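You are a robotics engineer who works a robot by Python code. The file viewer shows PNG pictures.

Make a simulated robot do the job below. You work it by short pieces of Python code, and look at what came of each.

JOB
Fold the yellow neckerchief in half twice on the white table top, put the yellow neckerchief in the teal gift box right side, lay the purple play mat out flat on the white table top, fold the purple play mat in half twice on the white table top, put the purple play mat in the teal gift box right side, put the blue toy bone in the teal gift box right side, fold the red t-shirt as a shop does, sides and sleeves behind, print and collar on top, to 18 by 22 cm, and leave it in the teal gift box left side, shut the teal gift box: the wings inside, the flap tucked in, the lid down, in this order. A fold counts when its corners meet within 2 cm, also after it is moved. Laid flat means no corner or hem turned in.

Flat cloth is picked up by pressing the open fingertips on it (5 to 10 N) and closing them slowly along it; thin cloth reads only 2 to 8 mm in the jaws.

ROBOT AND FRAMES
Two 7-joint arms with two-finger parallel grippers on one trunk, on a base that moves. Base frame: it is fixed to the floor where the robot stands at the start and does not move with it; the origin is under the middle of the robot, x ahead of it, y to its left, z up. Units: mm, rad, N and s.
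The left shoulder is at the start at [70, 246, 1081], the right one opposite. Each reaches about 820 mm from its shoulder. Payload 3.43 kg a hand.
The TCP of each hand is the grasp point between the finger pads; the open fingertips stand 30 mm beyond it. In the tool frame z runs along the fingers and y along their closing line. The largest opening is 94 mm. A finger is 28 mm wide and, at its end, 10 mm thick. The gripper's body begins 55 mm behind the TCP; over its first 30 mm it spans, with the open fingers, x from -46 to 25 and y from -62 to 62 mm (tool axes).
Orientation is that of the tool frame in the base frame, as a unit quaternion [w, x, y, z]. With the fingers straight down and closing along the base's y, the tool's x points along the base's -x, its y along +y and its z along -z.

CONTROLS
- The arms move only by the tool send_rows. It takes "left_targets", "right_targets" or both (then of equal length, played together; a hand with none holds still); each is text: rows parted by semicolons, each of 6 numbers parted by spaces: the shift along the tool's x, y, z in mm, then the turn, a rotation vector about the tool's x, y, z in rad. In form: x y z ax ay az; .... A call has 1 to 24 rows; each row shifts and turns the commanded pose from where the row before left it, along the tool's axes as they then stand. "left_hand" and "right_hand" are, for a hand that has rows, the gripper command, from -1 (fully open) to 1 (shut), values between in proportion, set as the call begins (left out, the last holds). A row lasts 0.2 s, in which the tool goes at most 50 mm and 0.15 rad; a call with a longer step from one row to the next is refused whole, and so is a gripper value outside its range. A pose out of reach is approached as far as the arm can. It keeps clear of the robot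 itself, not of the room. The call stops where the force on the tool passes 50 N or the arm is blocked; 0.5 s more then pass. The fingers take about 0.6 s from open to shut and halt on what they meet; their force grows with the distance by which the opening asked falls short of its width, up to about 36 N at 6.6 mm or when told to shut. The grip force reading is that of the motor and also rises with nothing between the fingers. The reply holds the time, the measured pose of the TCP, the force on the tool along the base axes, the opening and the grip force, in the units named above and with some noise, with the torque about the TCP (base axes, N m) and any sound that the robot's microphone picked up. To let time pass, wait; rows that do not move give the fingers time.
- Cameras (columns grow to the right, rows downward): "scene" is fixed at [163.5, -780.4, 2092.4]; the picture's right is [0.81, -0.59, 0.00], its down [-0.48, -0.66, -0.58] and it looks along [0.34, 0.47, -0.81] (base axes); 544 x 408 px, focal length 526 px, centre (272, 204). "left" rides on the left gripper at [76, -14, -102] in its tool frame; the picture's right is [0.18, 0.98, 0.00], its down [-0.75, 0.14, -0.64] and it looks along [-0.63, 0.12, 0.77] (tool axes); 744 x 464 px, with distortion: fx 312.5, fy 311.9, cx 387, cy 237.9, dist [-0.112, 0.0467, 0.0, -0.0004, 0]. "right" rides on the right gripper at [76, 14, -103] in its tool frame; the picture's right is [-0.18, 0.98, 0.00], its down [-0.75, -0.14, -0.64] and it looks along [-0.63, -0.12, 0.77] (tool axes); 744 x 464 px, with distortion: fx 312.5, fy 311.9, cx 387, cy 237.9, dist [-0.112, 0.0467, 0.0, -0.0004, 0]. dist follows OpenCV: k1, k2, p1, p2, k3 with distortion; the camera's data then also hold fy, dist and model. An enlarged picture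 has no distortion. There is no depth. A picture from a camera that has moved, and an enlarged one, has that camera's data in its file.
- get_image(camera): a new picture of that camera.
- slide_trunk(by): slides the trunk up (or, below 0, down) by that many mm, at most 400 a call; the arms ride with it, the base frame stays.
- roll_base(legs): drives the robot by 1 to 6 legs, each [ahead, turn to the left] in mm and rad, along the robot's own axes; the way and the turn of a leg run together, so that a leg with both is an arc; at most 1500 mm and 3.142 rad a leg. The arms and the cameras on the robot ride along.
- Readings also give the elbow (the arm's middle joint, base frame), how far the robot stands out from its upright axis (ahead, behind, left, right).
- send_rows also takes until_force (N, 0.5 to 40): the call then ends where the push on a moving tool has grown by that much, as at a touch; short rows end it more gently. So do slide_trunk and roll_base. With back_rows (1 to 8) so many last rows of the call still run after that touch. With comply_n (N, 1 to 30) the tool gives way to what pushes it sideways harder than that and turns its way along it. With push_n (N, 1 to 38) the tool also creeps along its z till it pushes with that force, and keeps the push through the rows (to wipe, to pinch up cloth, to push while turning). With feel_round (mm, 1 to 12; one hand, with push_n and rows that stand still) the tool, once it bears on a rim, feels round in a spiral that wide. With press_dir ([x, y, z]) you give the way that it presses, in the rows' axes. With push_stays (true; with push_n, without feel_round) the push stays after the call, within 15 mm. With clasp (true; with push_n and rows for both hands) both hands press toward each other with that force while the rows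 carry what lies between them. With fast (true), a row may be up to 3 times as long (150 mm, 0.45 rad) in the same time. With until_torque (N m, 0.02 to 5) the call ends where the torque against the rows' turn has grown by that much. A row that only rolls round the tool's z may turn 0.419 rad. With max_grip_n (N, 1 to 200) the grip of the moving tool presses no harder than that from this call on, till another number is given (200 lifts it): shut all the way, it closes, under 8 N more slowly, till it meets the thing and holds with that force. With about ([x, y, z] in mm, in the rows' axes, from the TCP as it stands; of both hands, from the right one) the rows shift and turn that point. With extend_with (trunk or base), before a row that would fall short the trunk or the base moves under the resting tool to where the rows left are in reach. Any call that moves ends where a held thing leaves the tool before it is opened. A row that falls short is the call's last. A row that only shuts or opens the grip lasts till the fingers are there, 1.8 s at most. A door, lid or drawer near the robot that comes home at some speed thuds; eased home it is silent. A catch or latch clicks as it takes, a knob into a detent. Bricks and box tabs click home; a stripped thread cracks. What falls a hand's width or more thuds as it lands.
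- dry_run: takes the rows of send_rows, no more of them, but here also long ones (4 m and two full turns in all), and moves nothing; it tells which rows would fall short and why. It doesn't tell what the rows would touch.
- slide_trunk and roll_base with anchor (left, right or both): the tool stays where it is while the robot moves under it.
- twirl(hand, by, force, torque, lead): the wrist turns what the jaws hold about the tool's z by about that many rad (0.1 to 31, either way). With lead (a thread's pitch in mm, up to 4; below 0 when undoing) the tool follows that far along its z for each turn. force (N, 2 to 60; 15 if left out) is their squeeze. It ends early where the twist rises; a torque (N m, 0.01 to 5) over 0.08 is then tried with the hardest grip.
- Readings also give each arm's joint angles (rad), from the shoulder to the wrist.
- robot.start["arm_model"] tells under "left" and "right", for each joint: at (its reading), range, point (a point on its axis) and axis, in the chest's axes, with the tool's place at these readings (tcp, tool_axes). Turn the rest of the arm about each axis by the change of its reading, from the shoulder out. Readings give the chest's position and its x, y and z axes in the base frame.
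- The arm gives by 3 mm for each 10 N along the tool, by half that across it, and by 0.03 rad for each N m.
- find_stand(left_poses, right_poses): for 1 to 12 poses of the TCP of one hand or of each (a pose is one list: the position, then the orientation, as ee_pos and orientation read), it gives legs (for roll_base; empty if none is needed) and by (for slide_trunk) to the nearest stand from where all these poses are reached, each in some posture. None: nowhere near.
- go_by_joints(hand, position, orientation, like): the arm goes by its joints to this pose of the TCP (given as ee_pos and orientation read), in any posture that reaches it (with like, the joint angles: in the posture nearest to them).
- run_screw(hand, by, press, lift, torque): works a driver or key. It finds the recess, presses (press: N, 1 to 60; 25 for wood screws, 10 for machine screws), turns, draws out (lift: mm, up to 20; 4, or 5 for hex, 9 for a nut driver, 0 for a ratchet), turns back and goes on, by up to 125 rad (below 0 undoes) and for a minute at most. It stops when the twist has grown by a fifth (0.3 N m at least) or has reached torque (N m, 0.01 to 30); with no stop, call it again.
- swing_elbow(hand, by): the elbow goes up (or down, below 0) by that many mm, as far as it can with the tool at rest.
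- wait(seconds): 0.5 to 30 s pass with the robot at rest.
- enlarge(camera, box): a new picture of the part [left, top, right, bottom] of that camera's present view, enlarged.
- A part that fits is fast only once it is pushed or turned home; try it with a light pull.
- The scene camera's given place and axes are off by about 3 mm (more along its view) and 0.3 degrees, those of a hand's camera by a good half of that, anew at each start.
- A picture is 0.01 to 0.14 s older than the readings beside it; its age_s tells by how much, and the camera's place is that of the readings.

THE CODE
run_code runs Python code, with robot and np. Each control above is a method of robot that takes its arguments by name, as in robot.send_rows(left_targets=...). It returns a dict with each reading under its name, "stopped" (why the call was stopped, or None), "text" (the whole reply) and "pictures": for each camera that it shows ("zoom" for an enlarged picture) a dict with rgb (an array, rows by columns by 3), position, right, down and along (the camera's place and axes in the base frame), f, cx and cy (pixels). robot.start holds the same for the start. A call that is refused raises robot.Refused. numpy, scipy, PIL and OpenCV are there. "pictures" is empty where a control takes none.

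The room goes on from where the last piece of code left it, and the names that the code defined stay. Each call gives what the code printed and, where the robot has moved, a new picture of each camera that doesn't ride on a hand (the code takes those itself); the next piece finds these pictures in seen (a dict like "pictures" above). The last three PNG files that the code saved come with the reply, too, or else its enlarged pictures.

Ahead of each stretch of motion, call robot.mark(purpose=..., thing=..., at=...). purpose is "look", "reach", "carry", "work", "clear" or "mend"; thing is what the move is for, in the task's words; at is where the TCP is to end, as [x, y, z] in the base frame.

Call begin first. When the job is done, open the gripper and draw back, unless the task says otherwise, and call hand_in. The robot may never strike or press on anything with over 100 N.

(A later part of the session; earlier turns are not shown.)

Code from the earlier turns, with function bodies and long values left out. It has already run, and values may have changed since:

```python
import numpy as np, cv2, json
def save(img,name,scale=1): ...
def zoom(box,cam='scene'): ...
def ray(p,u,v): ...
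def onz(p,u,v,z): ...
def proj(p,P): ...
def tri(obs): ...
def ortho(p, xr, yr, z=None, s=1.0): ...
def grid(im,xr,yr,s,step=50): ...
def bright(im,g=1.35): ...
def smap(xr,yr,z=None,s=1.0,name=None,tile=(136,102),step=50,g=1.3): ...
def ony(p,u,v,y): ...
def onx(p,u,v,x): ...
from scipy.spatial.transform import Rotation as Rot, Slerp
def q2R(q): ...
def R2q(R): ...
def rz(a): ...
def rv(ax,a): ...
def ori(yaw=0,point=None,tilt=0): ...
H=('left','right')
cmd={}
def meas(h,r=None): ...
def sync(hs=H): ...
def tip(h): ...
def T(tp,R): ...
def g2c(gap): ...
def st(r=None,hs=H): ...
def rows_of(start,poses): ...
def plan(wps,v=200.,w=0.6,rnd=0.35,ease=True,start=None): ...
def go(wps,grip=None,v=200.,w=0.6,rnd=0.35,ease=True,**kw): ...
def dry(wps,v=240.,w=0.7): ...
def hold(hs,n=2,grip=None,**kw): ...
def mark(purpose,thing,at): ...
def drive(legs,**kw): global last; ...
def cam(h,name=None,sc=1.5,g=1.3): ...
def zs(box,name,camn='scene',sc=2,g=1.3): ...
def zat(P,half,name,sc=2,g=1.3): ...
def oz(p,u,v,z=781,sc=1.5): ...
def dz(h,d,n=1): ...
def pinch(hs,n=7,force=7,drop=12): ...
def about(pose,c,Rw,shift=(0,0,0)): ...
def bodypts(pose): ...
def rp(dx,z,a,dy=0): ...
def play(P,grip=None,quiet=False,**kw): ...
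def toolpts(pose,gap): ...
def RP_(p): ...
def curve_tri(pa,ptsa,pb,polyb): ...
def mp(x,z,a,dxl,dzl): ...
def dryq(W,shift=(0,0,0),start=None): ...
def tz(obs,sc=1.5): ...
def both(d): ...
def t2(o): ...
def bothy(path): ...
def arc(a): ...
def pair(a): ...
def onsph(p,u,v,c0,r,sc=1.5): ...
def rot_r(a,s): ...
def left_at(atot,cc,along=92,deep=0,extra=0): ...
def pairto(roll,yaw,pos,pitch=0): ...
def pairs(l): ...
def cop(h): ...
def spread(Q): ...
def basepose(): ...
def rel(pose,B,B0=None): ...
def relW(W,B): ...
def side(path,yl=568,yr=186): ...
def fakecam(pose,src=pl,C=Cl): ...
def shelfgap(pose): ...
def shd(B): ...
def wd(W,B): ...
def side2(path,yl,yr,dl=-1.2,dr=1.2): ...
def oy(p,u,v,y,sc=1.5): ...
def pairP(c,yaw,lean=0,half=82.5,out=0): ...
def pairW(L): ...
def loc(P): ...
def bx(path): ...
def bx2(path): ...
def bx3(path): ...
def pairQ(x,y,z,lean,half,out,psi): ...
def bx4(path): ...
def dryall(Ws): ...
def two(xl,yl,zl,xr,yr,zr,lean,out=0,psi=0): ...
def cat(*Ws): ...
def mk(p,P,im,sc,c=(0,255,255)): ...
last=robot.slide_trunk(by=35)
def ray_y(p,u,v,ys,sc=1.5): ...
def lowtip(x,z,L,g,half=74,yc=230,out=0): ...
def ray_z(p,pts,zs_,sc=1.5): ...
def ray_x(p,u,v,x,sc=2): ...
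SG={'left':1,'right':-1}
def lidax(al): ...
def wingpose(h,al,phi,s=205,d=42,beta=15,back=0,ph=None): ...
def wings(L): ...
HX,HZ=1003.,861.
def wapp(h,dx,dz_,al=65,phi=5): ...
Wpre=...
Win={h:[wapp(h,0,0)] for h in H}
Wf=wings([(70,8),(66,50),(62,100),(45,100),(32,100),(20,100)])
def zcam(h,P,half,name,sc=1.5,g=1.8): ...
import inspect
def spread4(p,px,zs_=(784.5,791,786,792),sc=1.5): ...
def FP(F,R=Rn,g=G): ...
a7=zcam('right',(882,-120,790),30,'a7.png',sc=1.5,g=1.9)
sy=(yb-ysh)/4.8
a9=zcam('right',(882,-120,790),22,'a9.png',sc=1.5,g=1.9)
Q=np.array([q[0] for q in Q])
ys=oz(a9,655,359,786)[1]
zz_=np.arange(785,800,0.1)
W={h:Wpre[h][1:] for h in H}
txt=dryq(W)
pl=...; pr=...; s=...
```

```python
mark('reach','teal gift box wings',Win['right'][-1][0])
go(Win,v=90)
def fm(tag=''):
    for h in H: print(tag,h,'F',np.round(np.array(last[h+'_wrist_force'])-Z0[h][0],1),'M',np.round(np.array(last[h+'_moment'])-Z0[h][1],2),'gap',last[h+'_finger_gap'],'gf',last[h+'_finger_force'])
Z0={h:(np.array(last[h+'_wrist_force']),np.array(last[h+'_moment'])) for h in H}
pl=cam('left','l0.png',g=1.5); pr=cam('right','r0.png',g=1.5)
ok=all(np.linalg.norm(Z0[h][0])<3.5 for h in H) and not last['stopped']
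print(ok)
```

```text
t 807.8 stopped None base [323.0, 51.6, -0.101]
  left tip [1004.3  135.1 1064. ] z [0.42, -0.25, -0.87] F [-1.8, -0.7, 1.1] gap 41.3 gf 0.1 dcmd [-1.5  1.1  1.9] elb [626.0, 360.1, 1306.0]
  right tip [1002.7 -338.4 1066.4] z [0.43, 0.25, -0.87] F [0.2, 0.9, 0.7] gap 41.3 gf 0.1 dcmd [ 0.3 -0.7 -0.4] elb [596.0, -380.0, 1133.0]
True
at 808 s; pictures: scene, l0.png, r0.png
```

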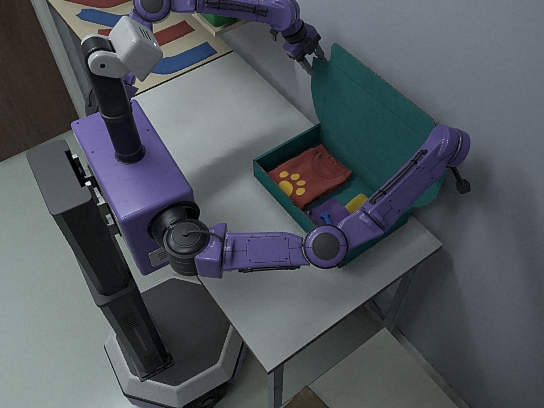

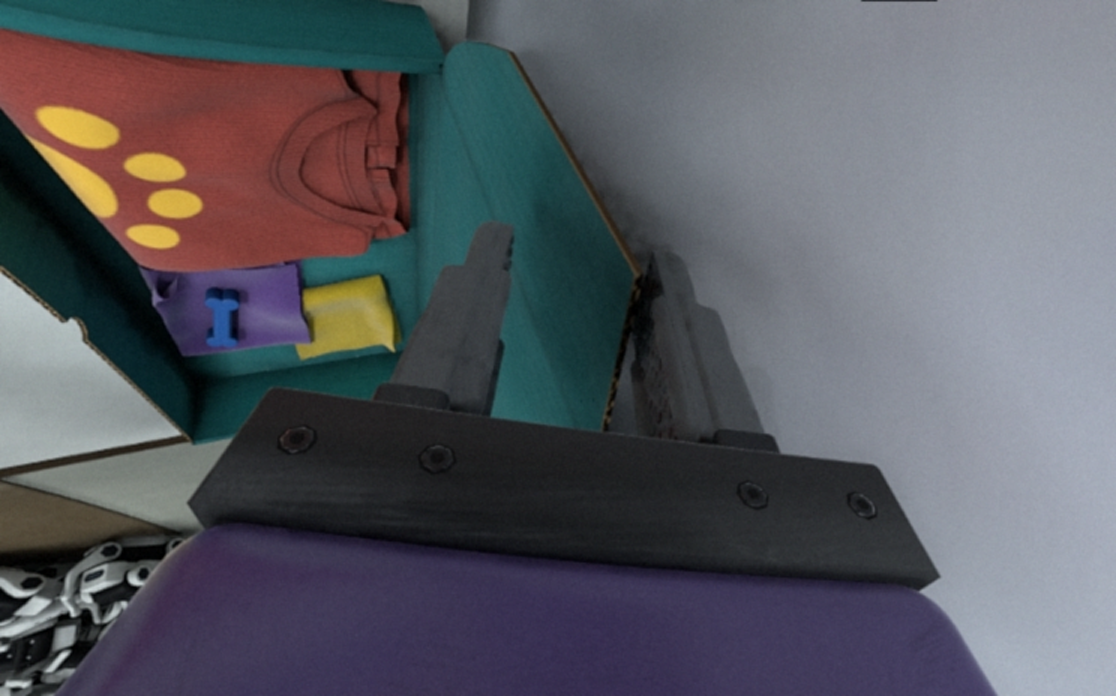

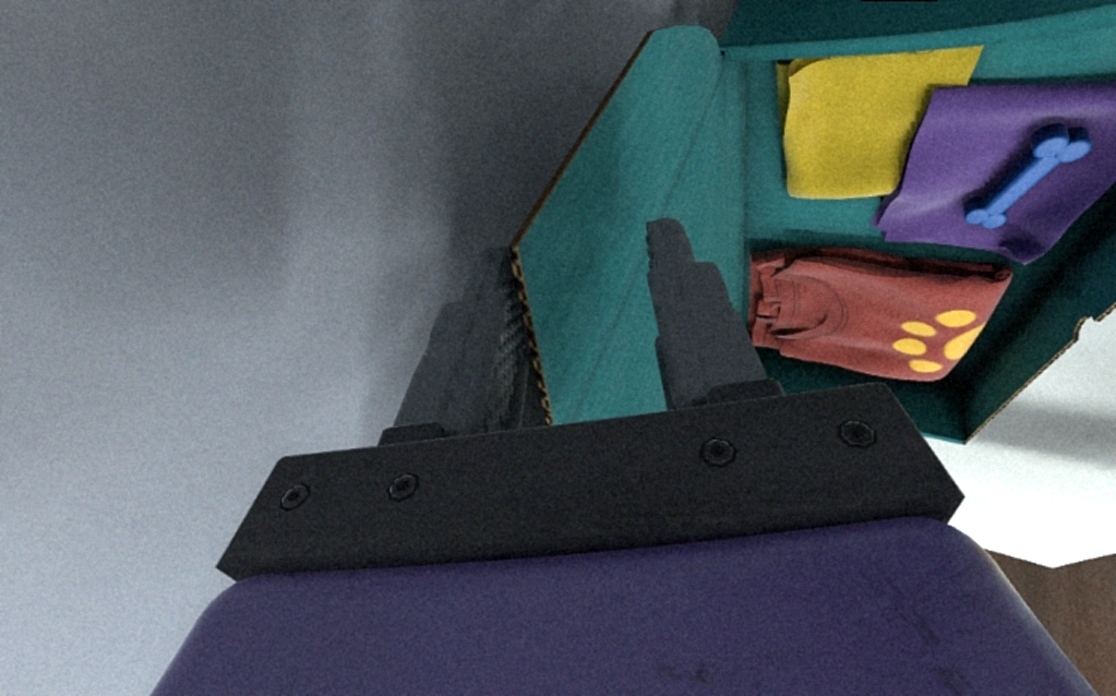

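```python
W={h:[wingpose(h,70,8)] for h in H}
mark('work','teal gift box lid',Wf['right'][-1][0])
go(W,grip={'left':24,'right':24},v=70)
hold(H,2,quiet=True); fm()
pl=cam('left','l0.png',g=1.5); pr=cam('right','r0.png',g=1.5)
s=zat((930,-100,1000),120,'s.png',sc=2,g=1.5)
```

```text
t 810.0 stopped None base [323.0, 51.6, -0.101]
  left tip [ 928.7  134.9 1049.8] z [0.36, -0.25, -0.9] F [-0.1, -0.6, 0.8] gap 25.4 gf 0.2 dcmd [-1.4  0.9  1.8] elb [589.0, 385.0, 1332.0]
  right tip [ 926.5 -338.3 1051.8] z [0.36, 0.25, -0.9] F [1.3, 0.9, 1.3] gap 25.4 gf 0.5 dcmd [ 0.9 -0.4 -0.2] elb [541.0, -435.0, 1115.0]
 left F [ 1.7  0.2 -0.2] M [-0.1  0.1 -0.1] gap 25.4 gf 0.0
 right F [ 1.3 -0.1  0.6] M [0.  0.1 0.1] gap 25.4 gf 0.4
at 811 s; pictures: scene, l0.png, r0.png, s.png
```

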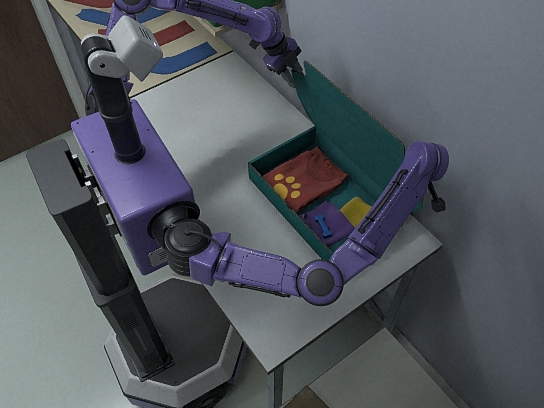

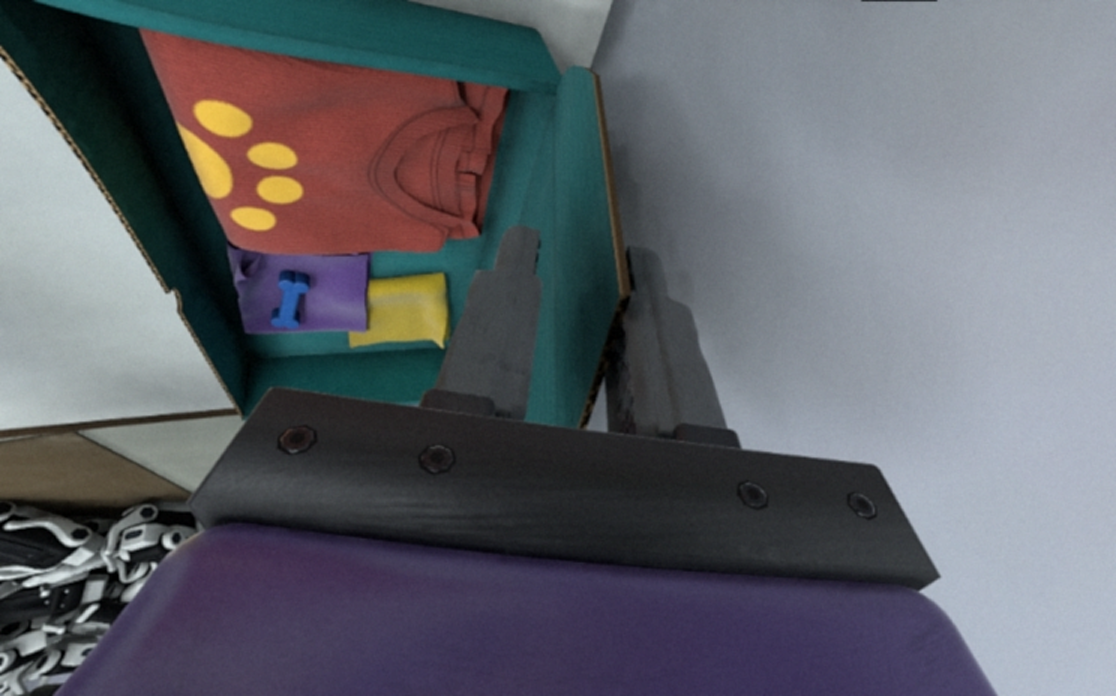

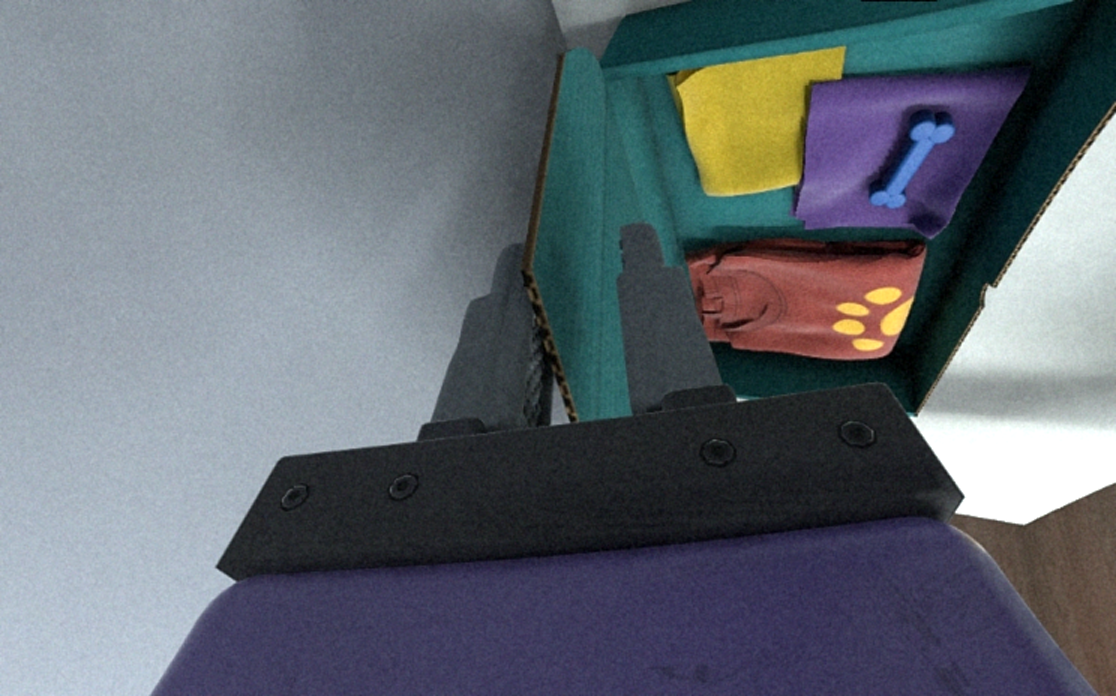

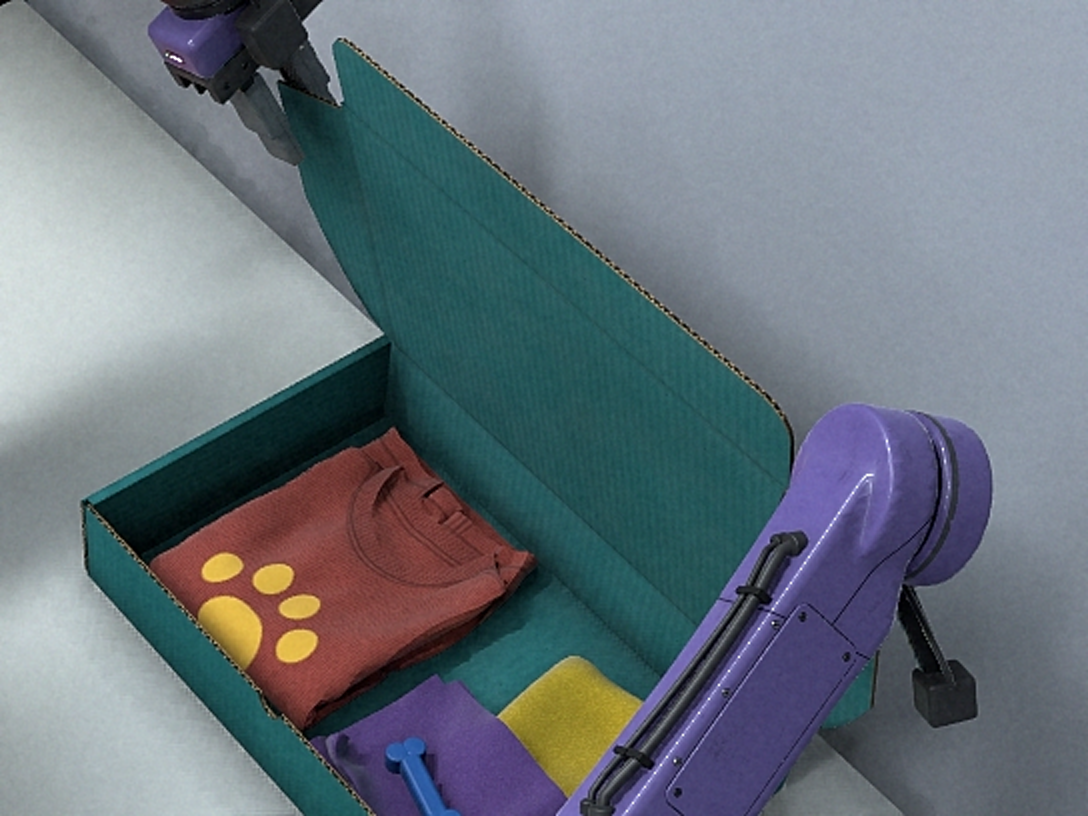

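```python
print('FL corner scene',oz(s,85,502,858,2).round(1),' BL inner',oz(s,388,343,858,2).round(1),'notch',oz(s,268,710,858,2).round(1))
print('left cam: front rim',[oz(pl,u,v,858).round(1) for u,v in((3,53),(165,288),(182,318),(240,412))],'BL inner',oz(pl,556,92,858).round(1))
print('right cam: front rim',[oz(pr,u,v,858).round(1) for u,v in((1113,108),(997,284),(980,316),(918,413))],'BR inner',oz(pr,606,80,858).round(1))
print('L wing corner',t2([(pl,625,298,1.5),(s,280,84,2)]))
print('flap crease L',oz(s,338,105,1110,2).round(1),ray_y(s,(338+.5)/2-.5,(105+.5)/2-.5,98) if True else '')
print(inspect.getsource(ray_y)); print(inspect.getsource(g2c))
zl=zcam('left',(990,100,870),70,'zl.png',sc=1.5,g=1.8); zr=zcam('right',(990,-303,870),70,'zr.png',sc=1.5,g=1.8)
```

```text
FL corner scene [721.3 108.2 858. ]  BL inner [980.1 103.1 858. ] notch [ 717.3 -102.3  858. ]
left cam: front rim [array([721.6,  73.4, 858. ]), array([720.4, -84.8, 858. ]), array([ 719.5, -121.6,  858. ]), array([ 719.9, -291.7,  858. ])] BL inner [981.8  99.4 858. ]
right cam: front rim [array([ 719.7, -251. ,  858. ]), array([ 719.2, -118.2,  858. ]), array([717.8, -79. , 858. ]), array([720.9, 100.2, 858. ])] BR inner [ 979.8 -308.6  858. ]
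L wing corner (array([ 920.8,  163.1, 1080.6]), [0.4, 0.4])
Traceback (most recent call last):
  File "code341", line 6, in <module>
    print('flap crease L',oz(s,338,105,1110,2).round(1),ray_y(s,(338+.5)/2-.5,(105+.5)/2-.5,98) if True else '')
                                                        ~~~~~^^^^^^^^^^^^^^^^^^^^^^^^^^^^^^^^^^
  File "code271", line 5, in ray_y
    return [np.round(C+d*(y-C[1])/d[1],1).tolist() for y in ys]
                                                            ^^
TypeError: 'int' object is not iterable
at 811 s; pictures: none, as the robot has not moved
```

```python
print('flap crease L',ray_y(s,338,105,[98,100]))
zl=zcam('left',(975,100,875),70,'zl.png',sc=1.5,g=1.8); zr=zcam('right',(975,-303,875),70,'zr.png',sc=1.5,g=1.8)
s2=zat((975,100,900),30,'s2.png',sc=2,g=1.8)
```

```text
flap crease L [[1014.1, 98.0, 1031.6], [1016.0, 100.0, 1029.1]]
at 811 s; pictures: zl.png, zr.png, s2.png
```

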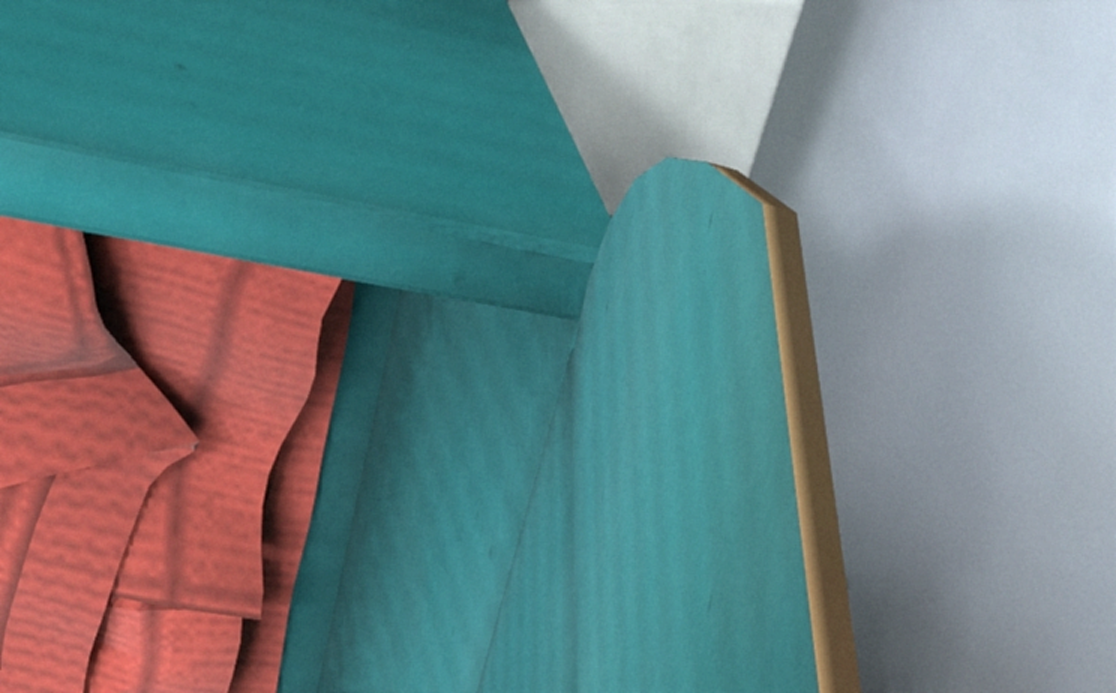

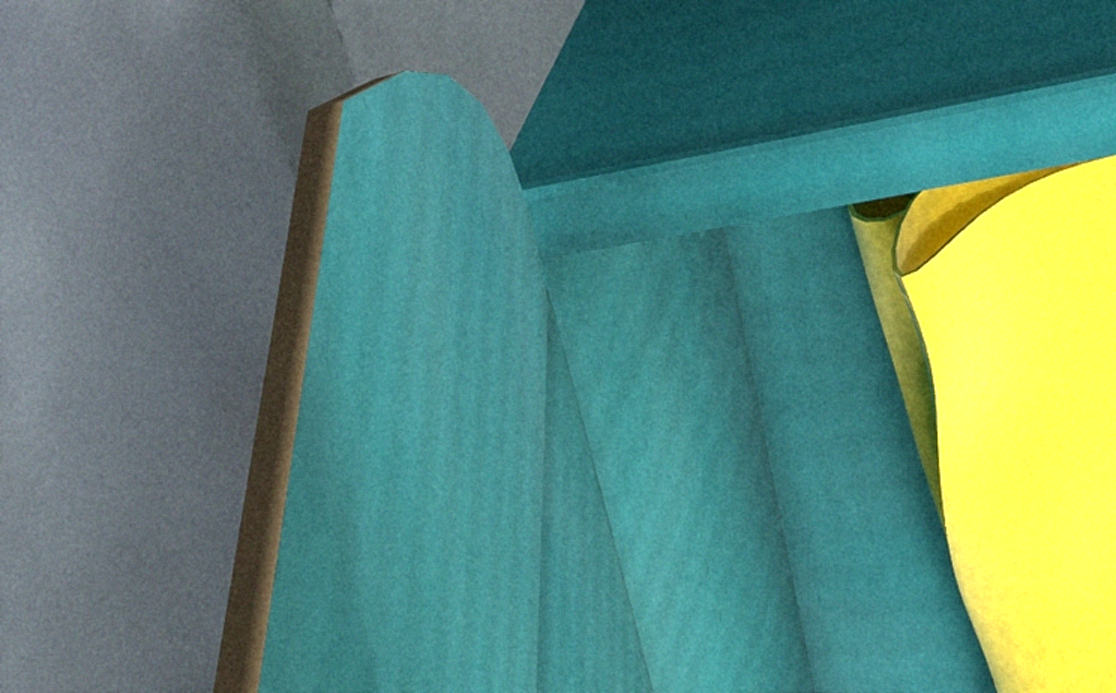

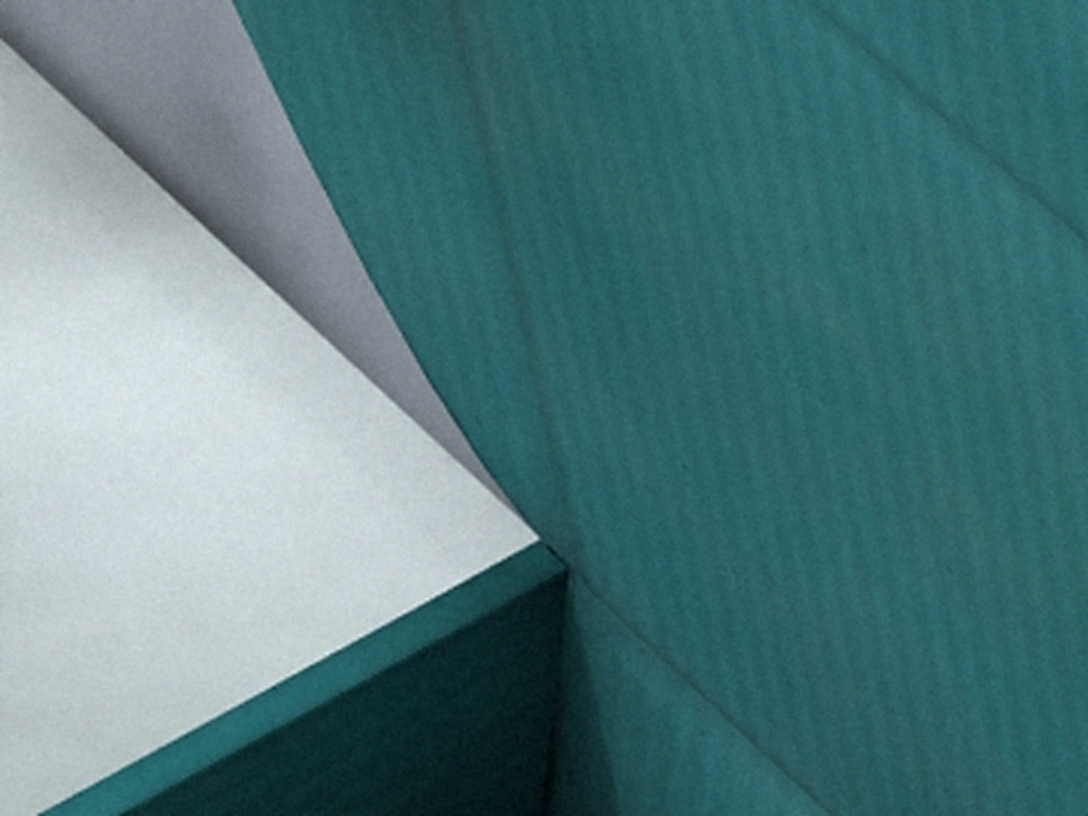

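```python
HX=982; YC={'left':95.,'right':-299.}
W={h:[wingpose(h,74,10)] for h in H}
for h in H: print((W[h][0][0]-cmd[h][0]).round(1))
W2={h:[wingpose(h,*a) for a in ((72,30),(69,55))] for h in H}
W3={h:[wingpose(h,*a) for a in ((66,80),(63,100),(45,100),(32,100),(20,100))] for h in H}
txt=dryq({h:W[h]+W2[h]+W3[h] for h in H}); print(txt)
print([round(shelfgap(q),0) for q in W['left']+W2['left']+W3['left']] if True else '')
```

```text
[-7.3  0.7  5. ]
[-7.3 -1.7  5. ]
right hand would fall short: row 8 (row 8: joint 2, 4, 5 at its end (1 is at the shoulder); short by 37.0 mm and 0.157 rad; another posture of the arm reaches the last pose; with extend_with the robot looks for a place from which the rows are in reach)
[np.float64(105.0), np.float64(115.0), np.float64(165.0), np.float64(208.0), np.float64(227.0), np.float64(238.0), np.float64(266.0), np.float64(301.0)]
at 811 s; pictures: scene
```

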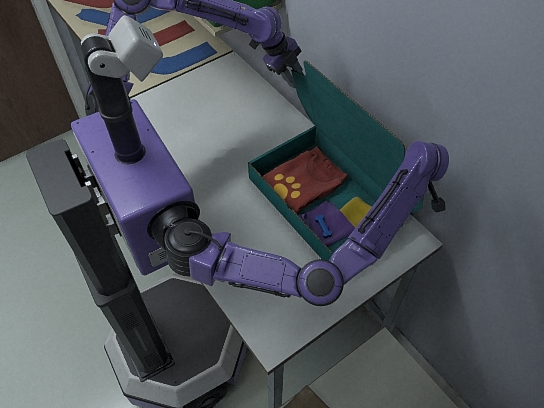

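```python
B=dict(beta=28)
W={h:[wingpose(h,74,10,**B)] for h in H}
W2={h:[wingpose(h,*a,**B) for a in ((74,30),(73,55))] for h in H}
W3={h:[wingpose(h,*a,**B) for a in ((72,80),(71,100),(70,120))] for h in H}
txt=dryq({h:W[h]+W2[h]+W3[h] for h in H}); print(txt)
print([round(shelfgap(q),0) for q in W['left']+W2['left']+W3['left']])
print(robot.start['arm_model']['right'])
```

```text
every row is in reach
[np.float64(81.0), np.float64(94.0), np.float64(148.0), np.float64(204.0), np.float64(231.0), np.float64(252.0)]
{'at': [2.65971, 0.99065, 0.96045, 2.16194, -0.31172, -1.92649, 1.61914], 'range': [[-1.15192, 2.96706], [-0.40143, 2.56563], [-2.56563, 2.56563], [0.03491, 2.51327], [-2.86234, 2.86234], [-2.86234, 2.86234], [-3.00197, 3.00197]], 'point': [[69.8, -177.0, 0.1], [69.8, -246.2, 0.1], [91.9, -318.8, 42.3], [167.8, -475.0, 150.9], [245.9, -398.4, 169.9], [369.6, -207.6, 172.9], [369.7, -207.5, 117.9]], 'axis': [[0.0, -1.0, 0.0001], [0.8862, 0.0, -0.4632], [0.2539, -0.8363, 0.4859], [-0.5041, 0.3143, 0.8044], [0.5439, 0.839, 0.013], [0.8657, 0.0427, -0.4987], [0.0016, 0.0015, -1.0]], 'slides': [False, False, False, False, False, False, False], 'tcp': [369.9, -207.3, -17.1], 'tool_axes': [[-1.0, -0.0001, -0.0016], [-0.0001, 1.0, 0.0015], [0.0016, 0.0015, -1.0]]}
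at 811 s; pictures: scene
```

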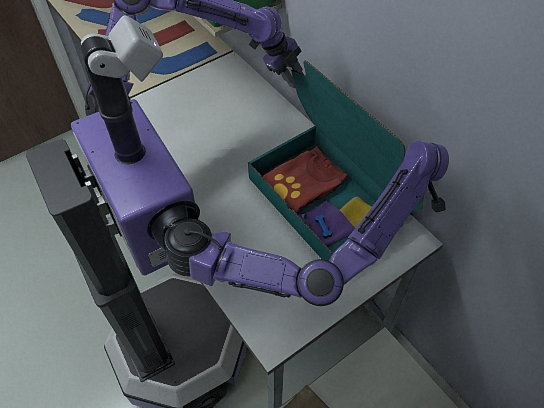

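```python
mark('work','teal gift box wings',W3['right'][-1][0])
W={h:[wingpose(h,75,8,**B)] for h in H}
go(W,grip={'left':16,'right':16},v=40,w=0.45,quiet=True); fm('aligned')
hold(H,3,grip={'left':2.5,'right':2.5}); fm('clamped')
pl=cam('left','l0.png',g=1.5); pr=cam('right','r0.png',g=1.5)
s=zat((930,-100,1000),120,'s.png',sc=2,g=1.5)
```

```text
aligned left F [ 1.2  0.2 -0.5] M [-0.1 -0.  -0. ] gap 17.5 gf 0.9
aligned right F [ 0.4 -0.4 -0.7] M [ 0.1 -0.   0.1] gap 17.5 gf 0.3
t 813.1 stopped None base [323.0, 51.6, -0.101]
  left tip [ 924.5  135.9 1056. ] z [0.29, -0.46, -0.84] F [-1.5, -1.2, -0.7] gap 7.0 gf 30.0 dcmd [-1.4  0.7  1.4] elb [594.0, 432.0, 1298.0]
  right tip [ 922.8 -339.8 1057.9] z [0.29, 0.46, -0.84] F [-0.1, 1.1, 0.0] gap 7.2 gf 29.3 dcmd [ 0.3 -0.8 -0.5] elb [549.0, -428.1, 1117.0]
clamped left F [ 0.3 -0.5 -1.8] M [-0.   0.1 -0.1] gap 7.0 gf 30.0
clamped right F [-0.3  0.2 -0.7] M [0.2 0.3 0.2] gap 7.2 gf 29.3
at 813 s; pictures: scene, l0.png, r0.png, s.png
```

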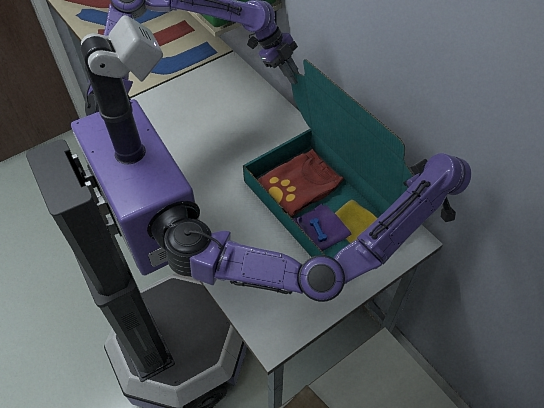

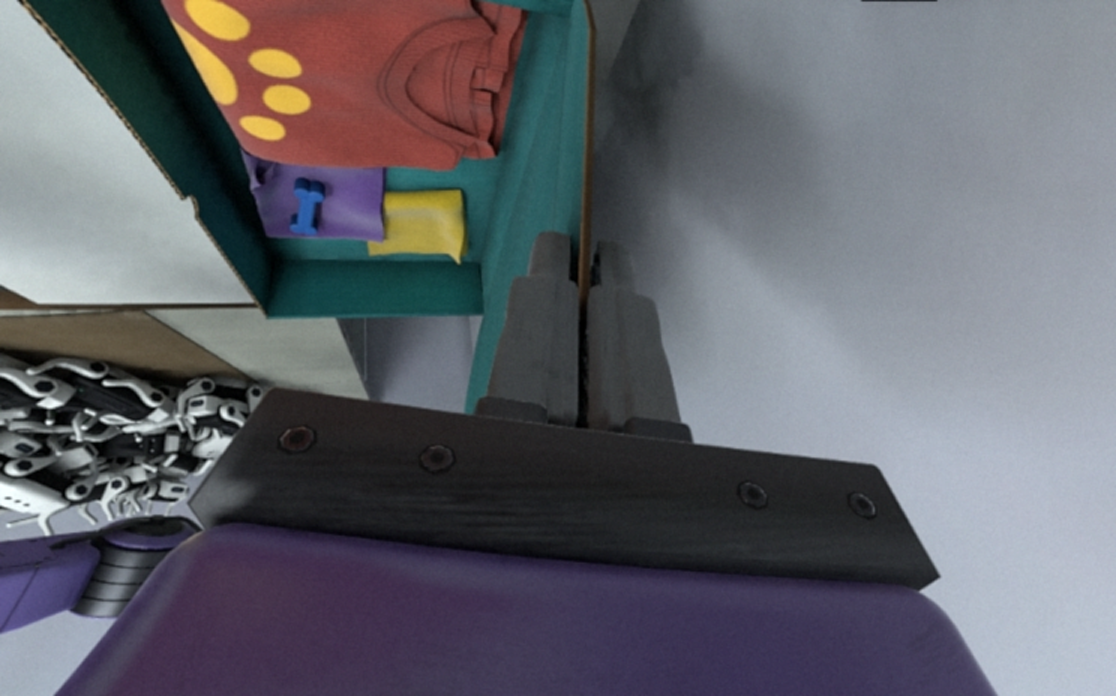

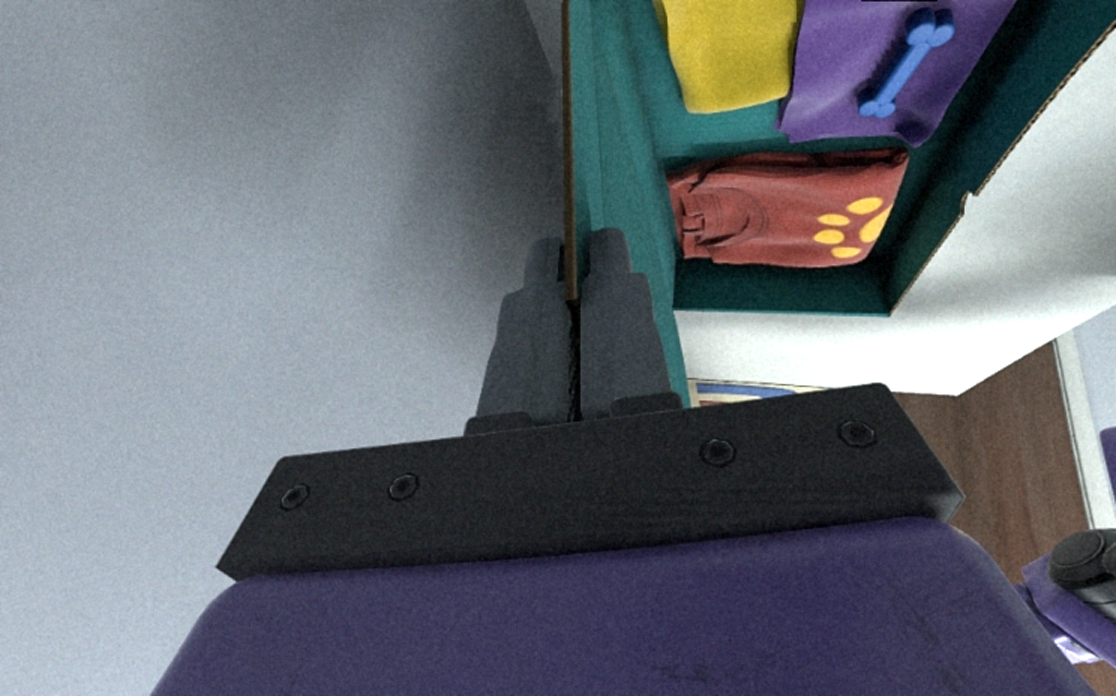

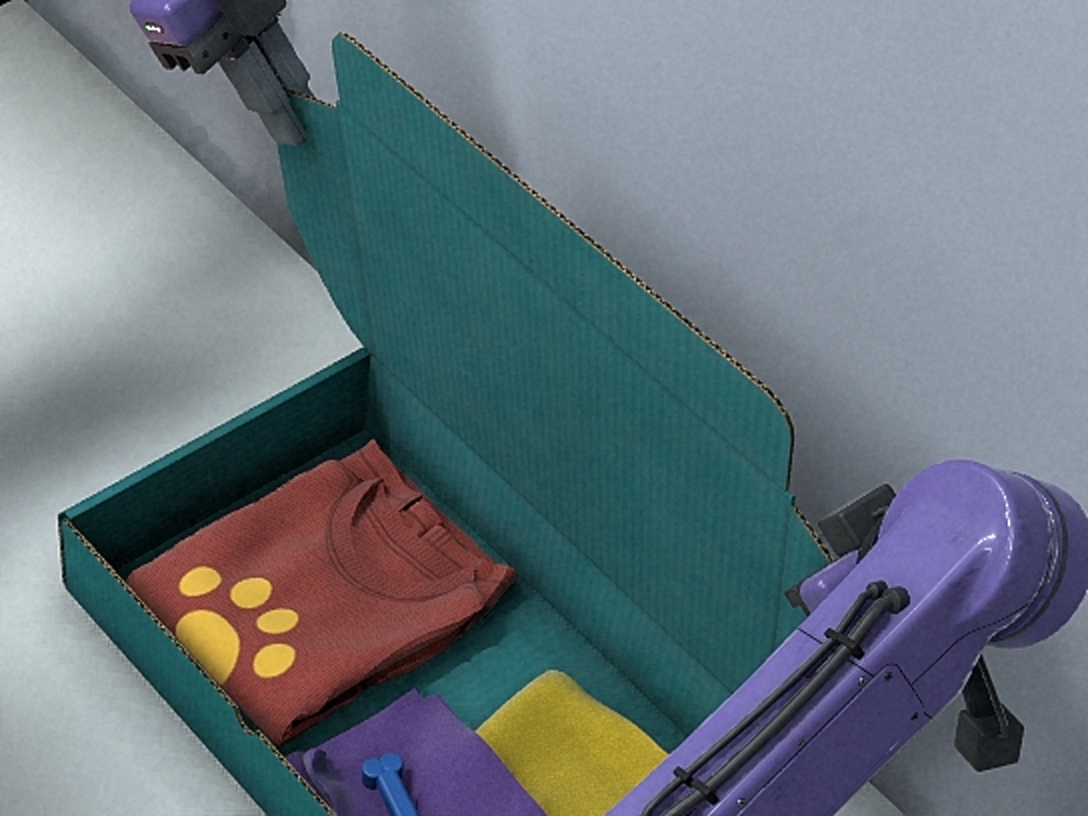

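```python
print('FL corner scene',oz(s,62,515,858,2).round(1),' BL inner',oz(s,370,356,858,2).round(1),'notch',oz(s,245,728,858,2).round(1))
print('left cam: front rim',[oz(pl,u,v,858).round(1) for u,v in((50,3),(182,197),(197,222),(266,316))],'BR top',oz(pl,483,315,858).round(1))
print('right cam: front rim',[oz(pr,u,v,858).round(1) for u,v in((1113,27),(977,193),(960,218),(891,315))],'BL top',oz(pr,675,309,858).round(1))
print('flap crease L',ray_y(s,338,105,[98,100,102],2),'R',ray_y(s,792,497,[-296,-298,-300],2))
print('flap tip L',ray_y(s,345,34,[80,85,90],2))
print('R wing corner',oz(pr,572,298,1080).round(1),oz(pr,572,298,1085).round(1))
```

```text
FL corner scene [702.2 107.8 858. ]  BL inner [961.8 100.7 858. ] notch [ 697.2 -104.9  858. ]
left cam: front rim [array([711.6,  49.8, 858. ]), array([701.4, -88.5, 858. ]), array([ 699. , -120.5,  858. ]), array([ 699.9, -306. ,  858. ])] BR top [ 959.9 -317.7  858. ]
right cam: front rim [array([ 699.3, -240.2,  858. ]), array([ 700.7, -118.3,  858. ]), array([700. , -86.8, 858. ]), array([700.3, 103.9, 858. ])] BL top [960.7 101.5 858. ]
flap crease L [[914.7, 98.0, 1110.9], [916.4, 100.0, 1108.6], [918.2, 102.0, 1106.4]] R [[916.0, -296.0, 1112.5], [912.9, -298.0, 1116.5], [909.8, -300.0, 1120.5]]
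flap tip L [[901.2, 80.0, 1183.2], [905.5, 85.0, 1177.9], [909.8, 90.0, 1172.6]]
R wing corner [ 913.6 -367.1 1080. ] [ 909.5 -377.  1085. ]
at 813 s; pictures: none, as the robot has not moved
```

```python
zl=zs([340,140,440,290],'zl.png','left',sc=1.5,g=2.0); zr=zs([335,140,435,290],'zr.png','right',sc=1.5,g=2.2)
s2=zat((920,130,1070),16,'s2.png',sc=2,g=2.0)
```

```text
at 813 s; pictures: zl.png, zr.png, s2.png
```

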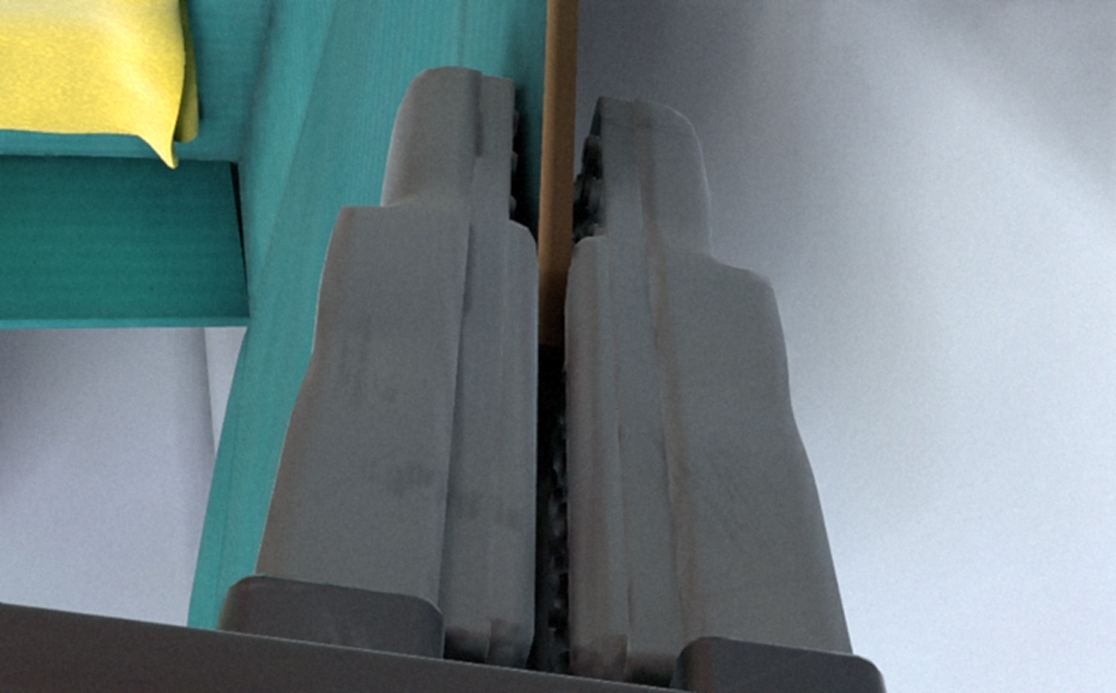

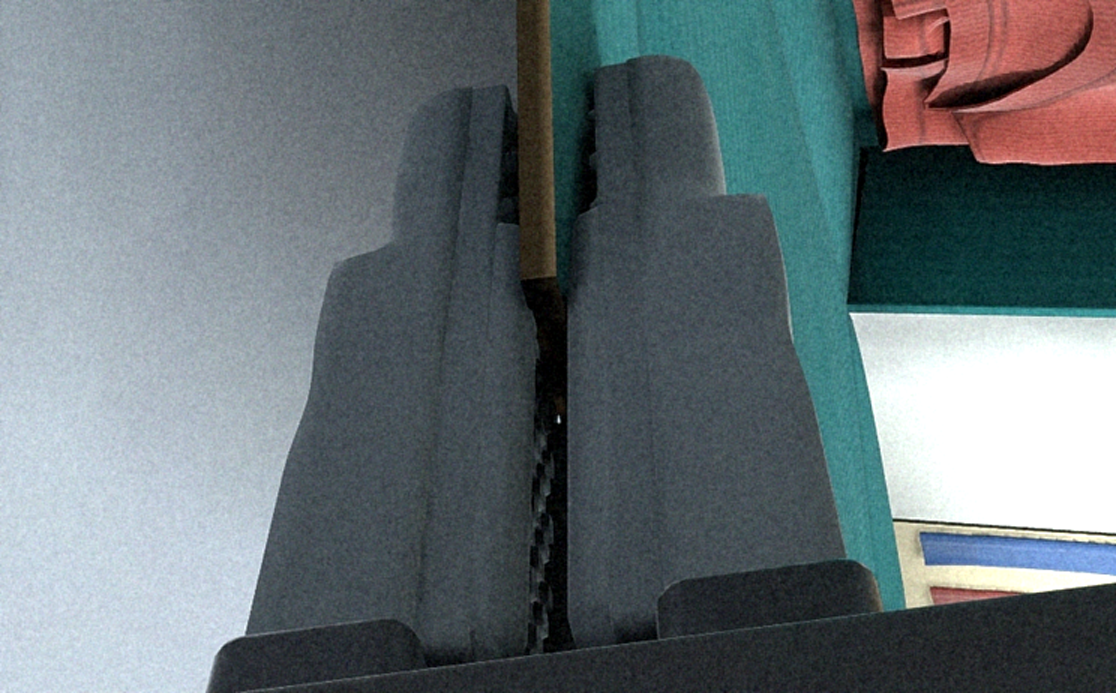

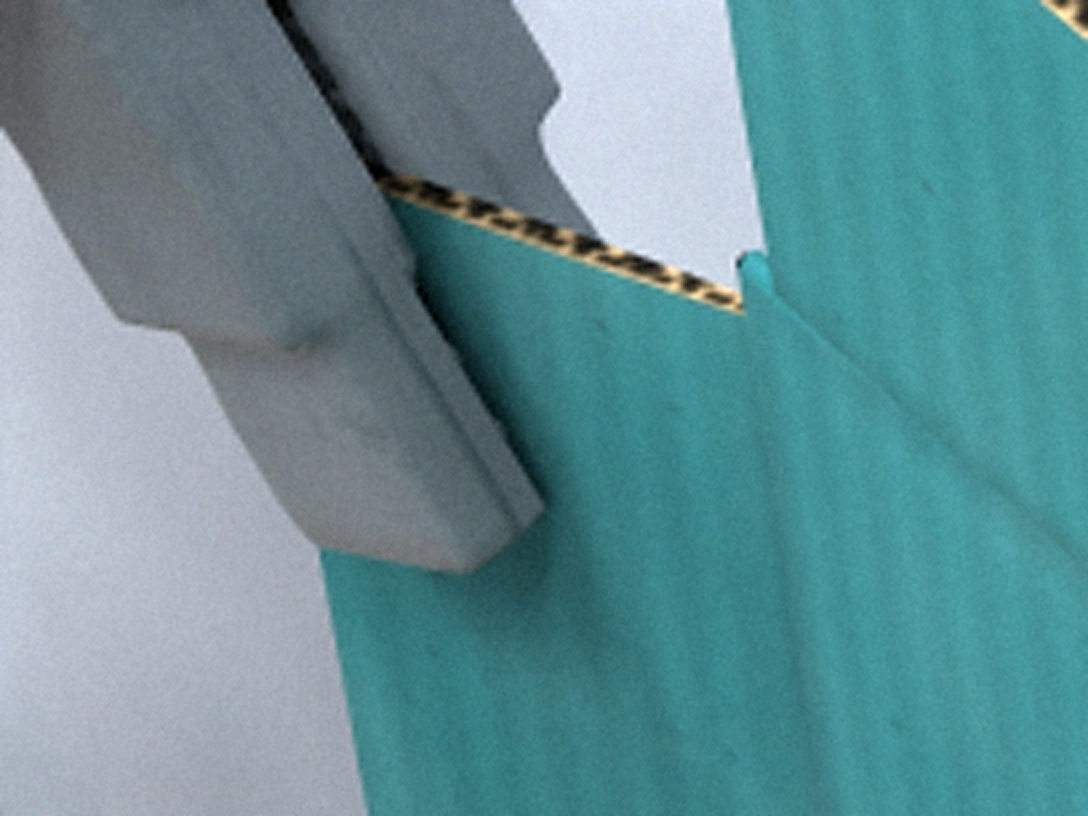

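```python
HX=962.; YC={'left':95.,'right':-298.5}; A0=79.3
P0={h:cmd[h] for h in H}
def wrel(h,al,dphi,hx=None,ds=0.):
    es,en=lidax(A0); p,R=P0[h]; c=np.array([962.,YC[h],HZ])
    eo=np.array([0,SG[h],0.]); ax=np.cross(eo,en)
    Q=Rot.from_rotvec(ax*np.radians(dphi)).as_matrix(); p=c+Q@(p-c)+ds*es; R=Q@R
    es2,en2=lidax(al); ax=np.cross(es,en); Q=Rot.from_rotvec(ax*np.radians(A0-al)).as_matrix()
    assert np.allclose(Q@es,es2,atol=1e-6)
    p=c+Q@(p-c); R=Q@R
    return (p+np.array([(hx or HX)-962.,0,0]),R)
def wr(L): return {h:[wrel(h,*a) for a in L] for h in H}
Wa=wr([(77,10,None,-1),(75,25,None,-1),(73,45,None,-1)]); Wb=wr([(72,62,None,-1),(71,80,None,-1),(70,97,None,-1),(70,114,None,-1)])
txt=dryq({h:Wa[h]+Wb[h] for h in H}); print(txt)
for h in H: print(h,[(q[0]+30*q[1][:,2]).round(0).tolist() for q in Wa[h]+Wb[h]])
if 'every row' in txt:
    go(Wa,v=50,w=0.45,max_grip_n=22); fm('45')
    pl=cam('left','l0.png',g=1.5); pr=cam('right','r0.png',g=1.5)
    s=zat((930,-100,1000),120,'s.png',sc=2,g=1.5)
```

```text
every row is in reach
left [[909.0, 136.0, 1053.0], [892.0, 132.0, 1049.0], [875.0, 123.0, 1043.0], [865.0, 113.0, 1039.0], [858.0, 101.0, 1036.0], [855.0, 88.0, 1034.0], [859.0, 77.0, 1035.0]]
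right [[909.0, -340.0, 1053.0], [892.0, -336.0, 1049.0], [874.0, -327.0, 1043.0], [864.0, -317.0, 1039.0], [858.0, -304.0, 1036.0], [855.0, -292.0, 1034.0], [858.0, -280.0, 1035.0]]
t 815.7 stopped None base [323.0, 51.6, -0.101]
  left tip [ 875.8  122.9 1041.1] z [0.65, -0.24, -0.72] F [-1.9, 0.9, 1.7] gap 7.0 gf 29.9 dcmd [-1.4  0.2  1.5] elb [501.0, 324.0, 1393.0]
  right tip [ 873.6 -326.5 1043.9] z [0.66, 0.24, -0.71] F [1.2, -1.2, 3.5] gap 7.2 gf 29.0 dcmd [ 0.7 -0.6 -1.3] elb [424.0, -487.0, 1109.0]
45 left F [-0.1  1.6  0.6] M [-0.3  0.1 -0.3] gap 7.0 gf 29.9
45 right F [ 1.  -2.1  2.8] M [0.3 0.2 0. ] gap 7.2 gf 29.0
at 816 s; pictures: scene, l0.png, r0.png, s.png
```

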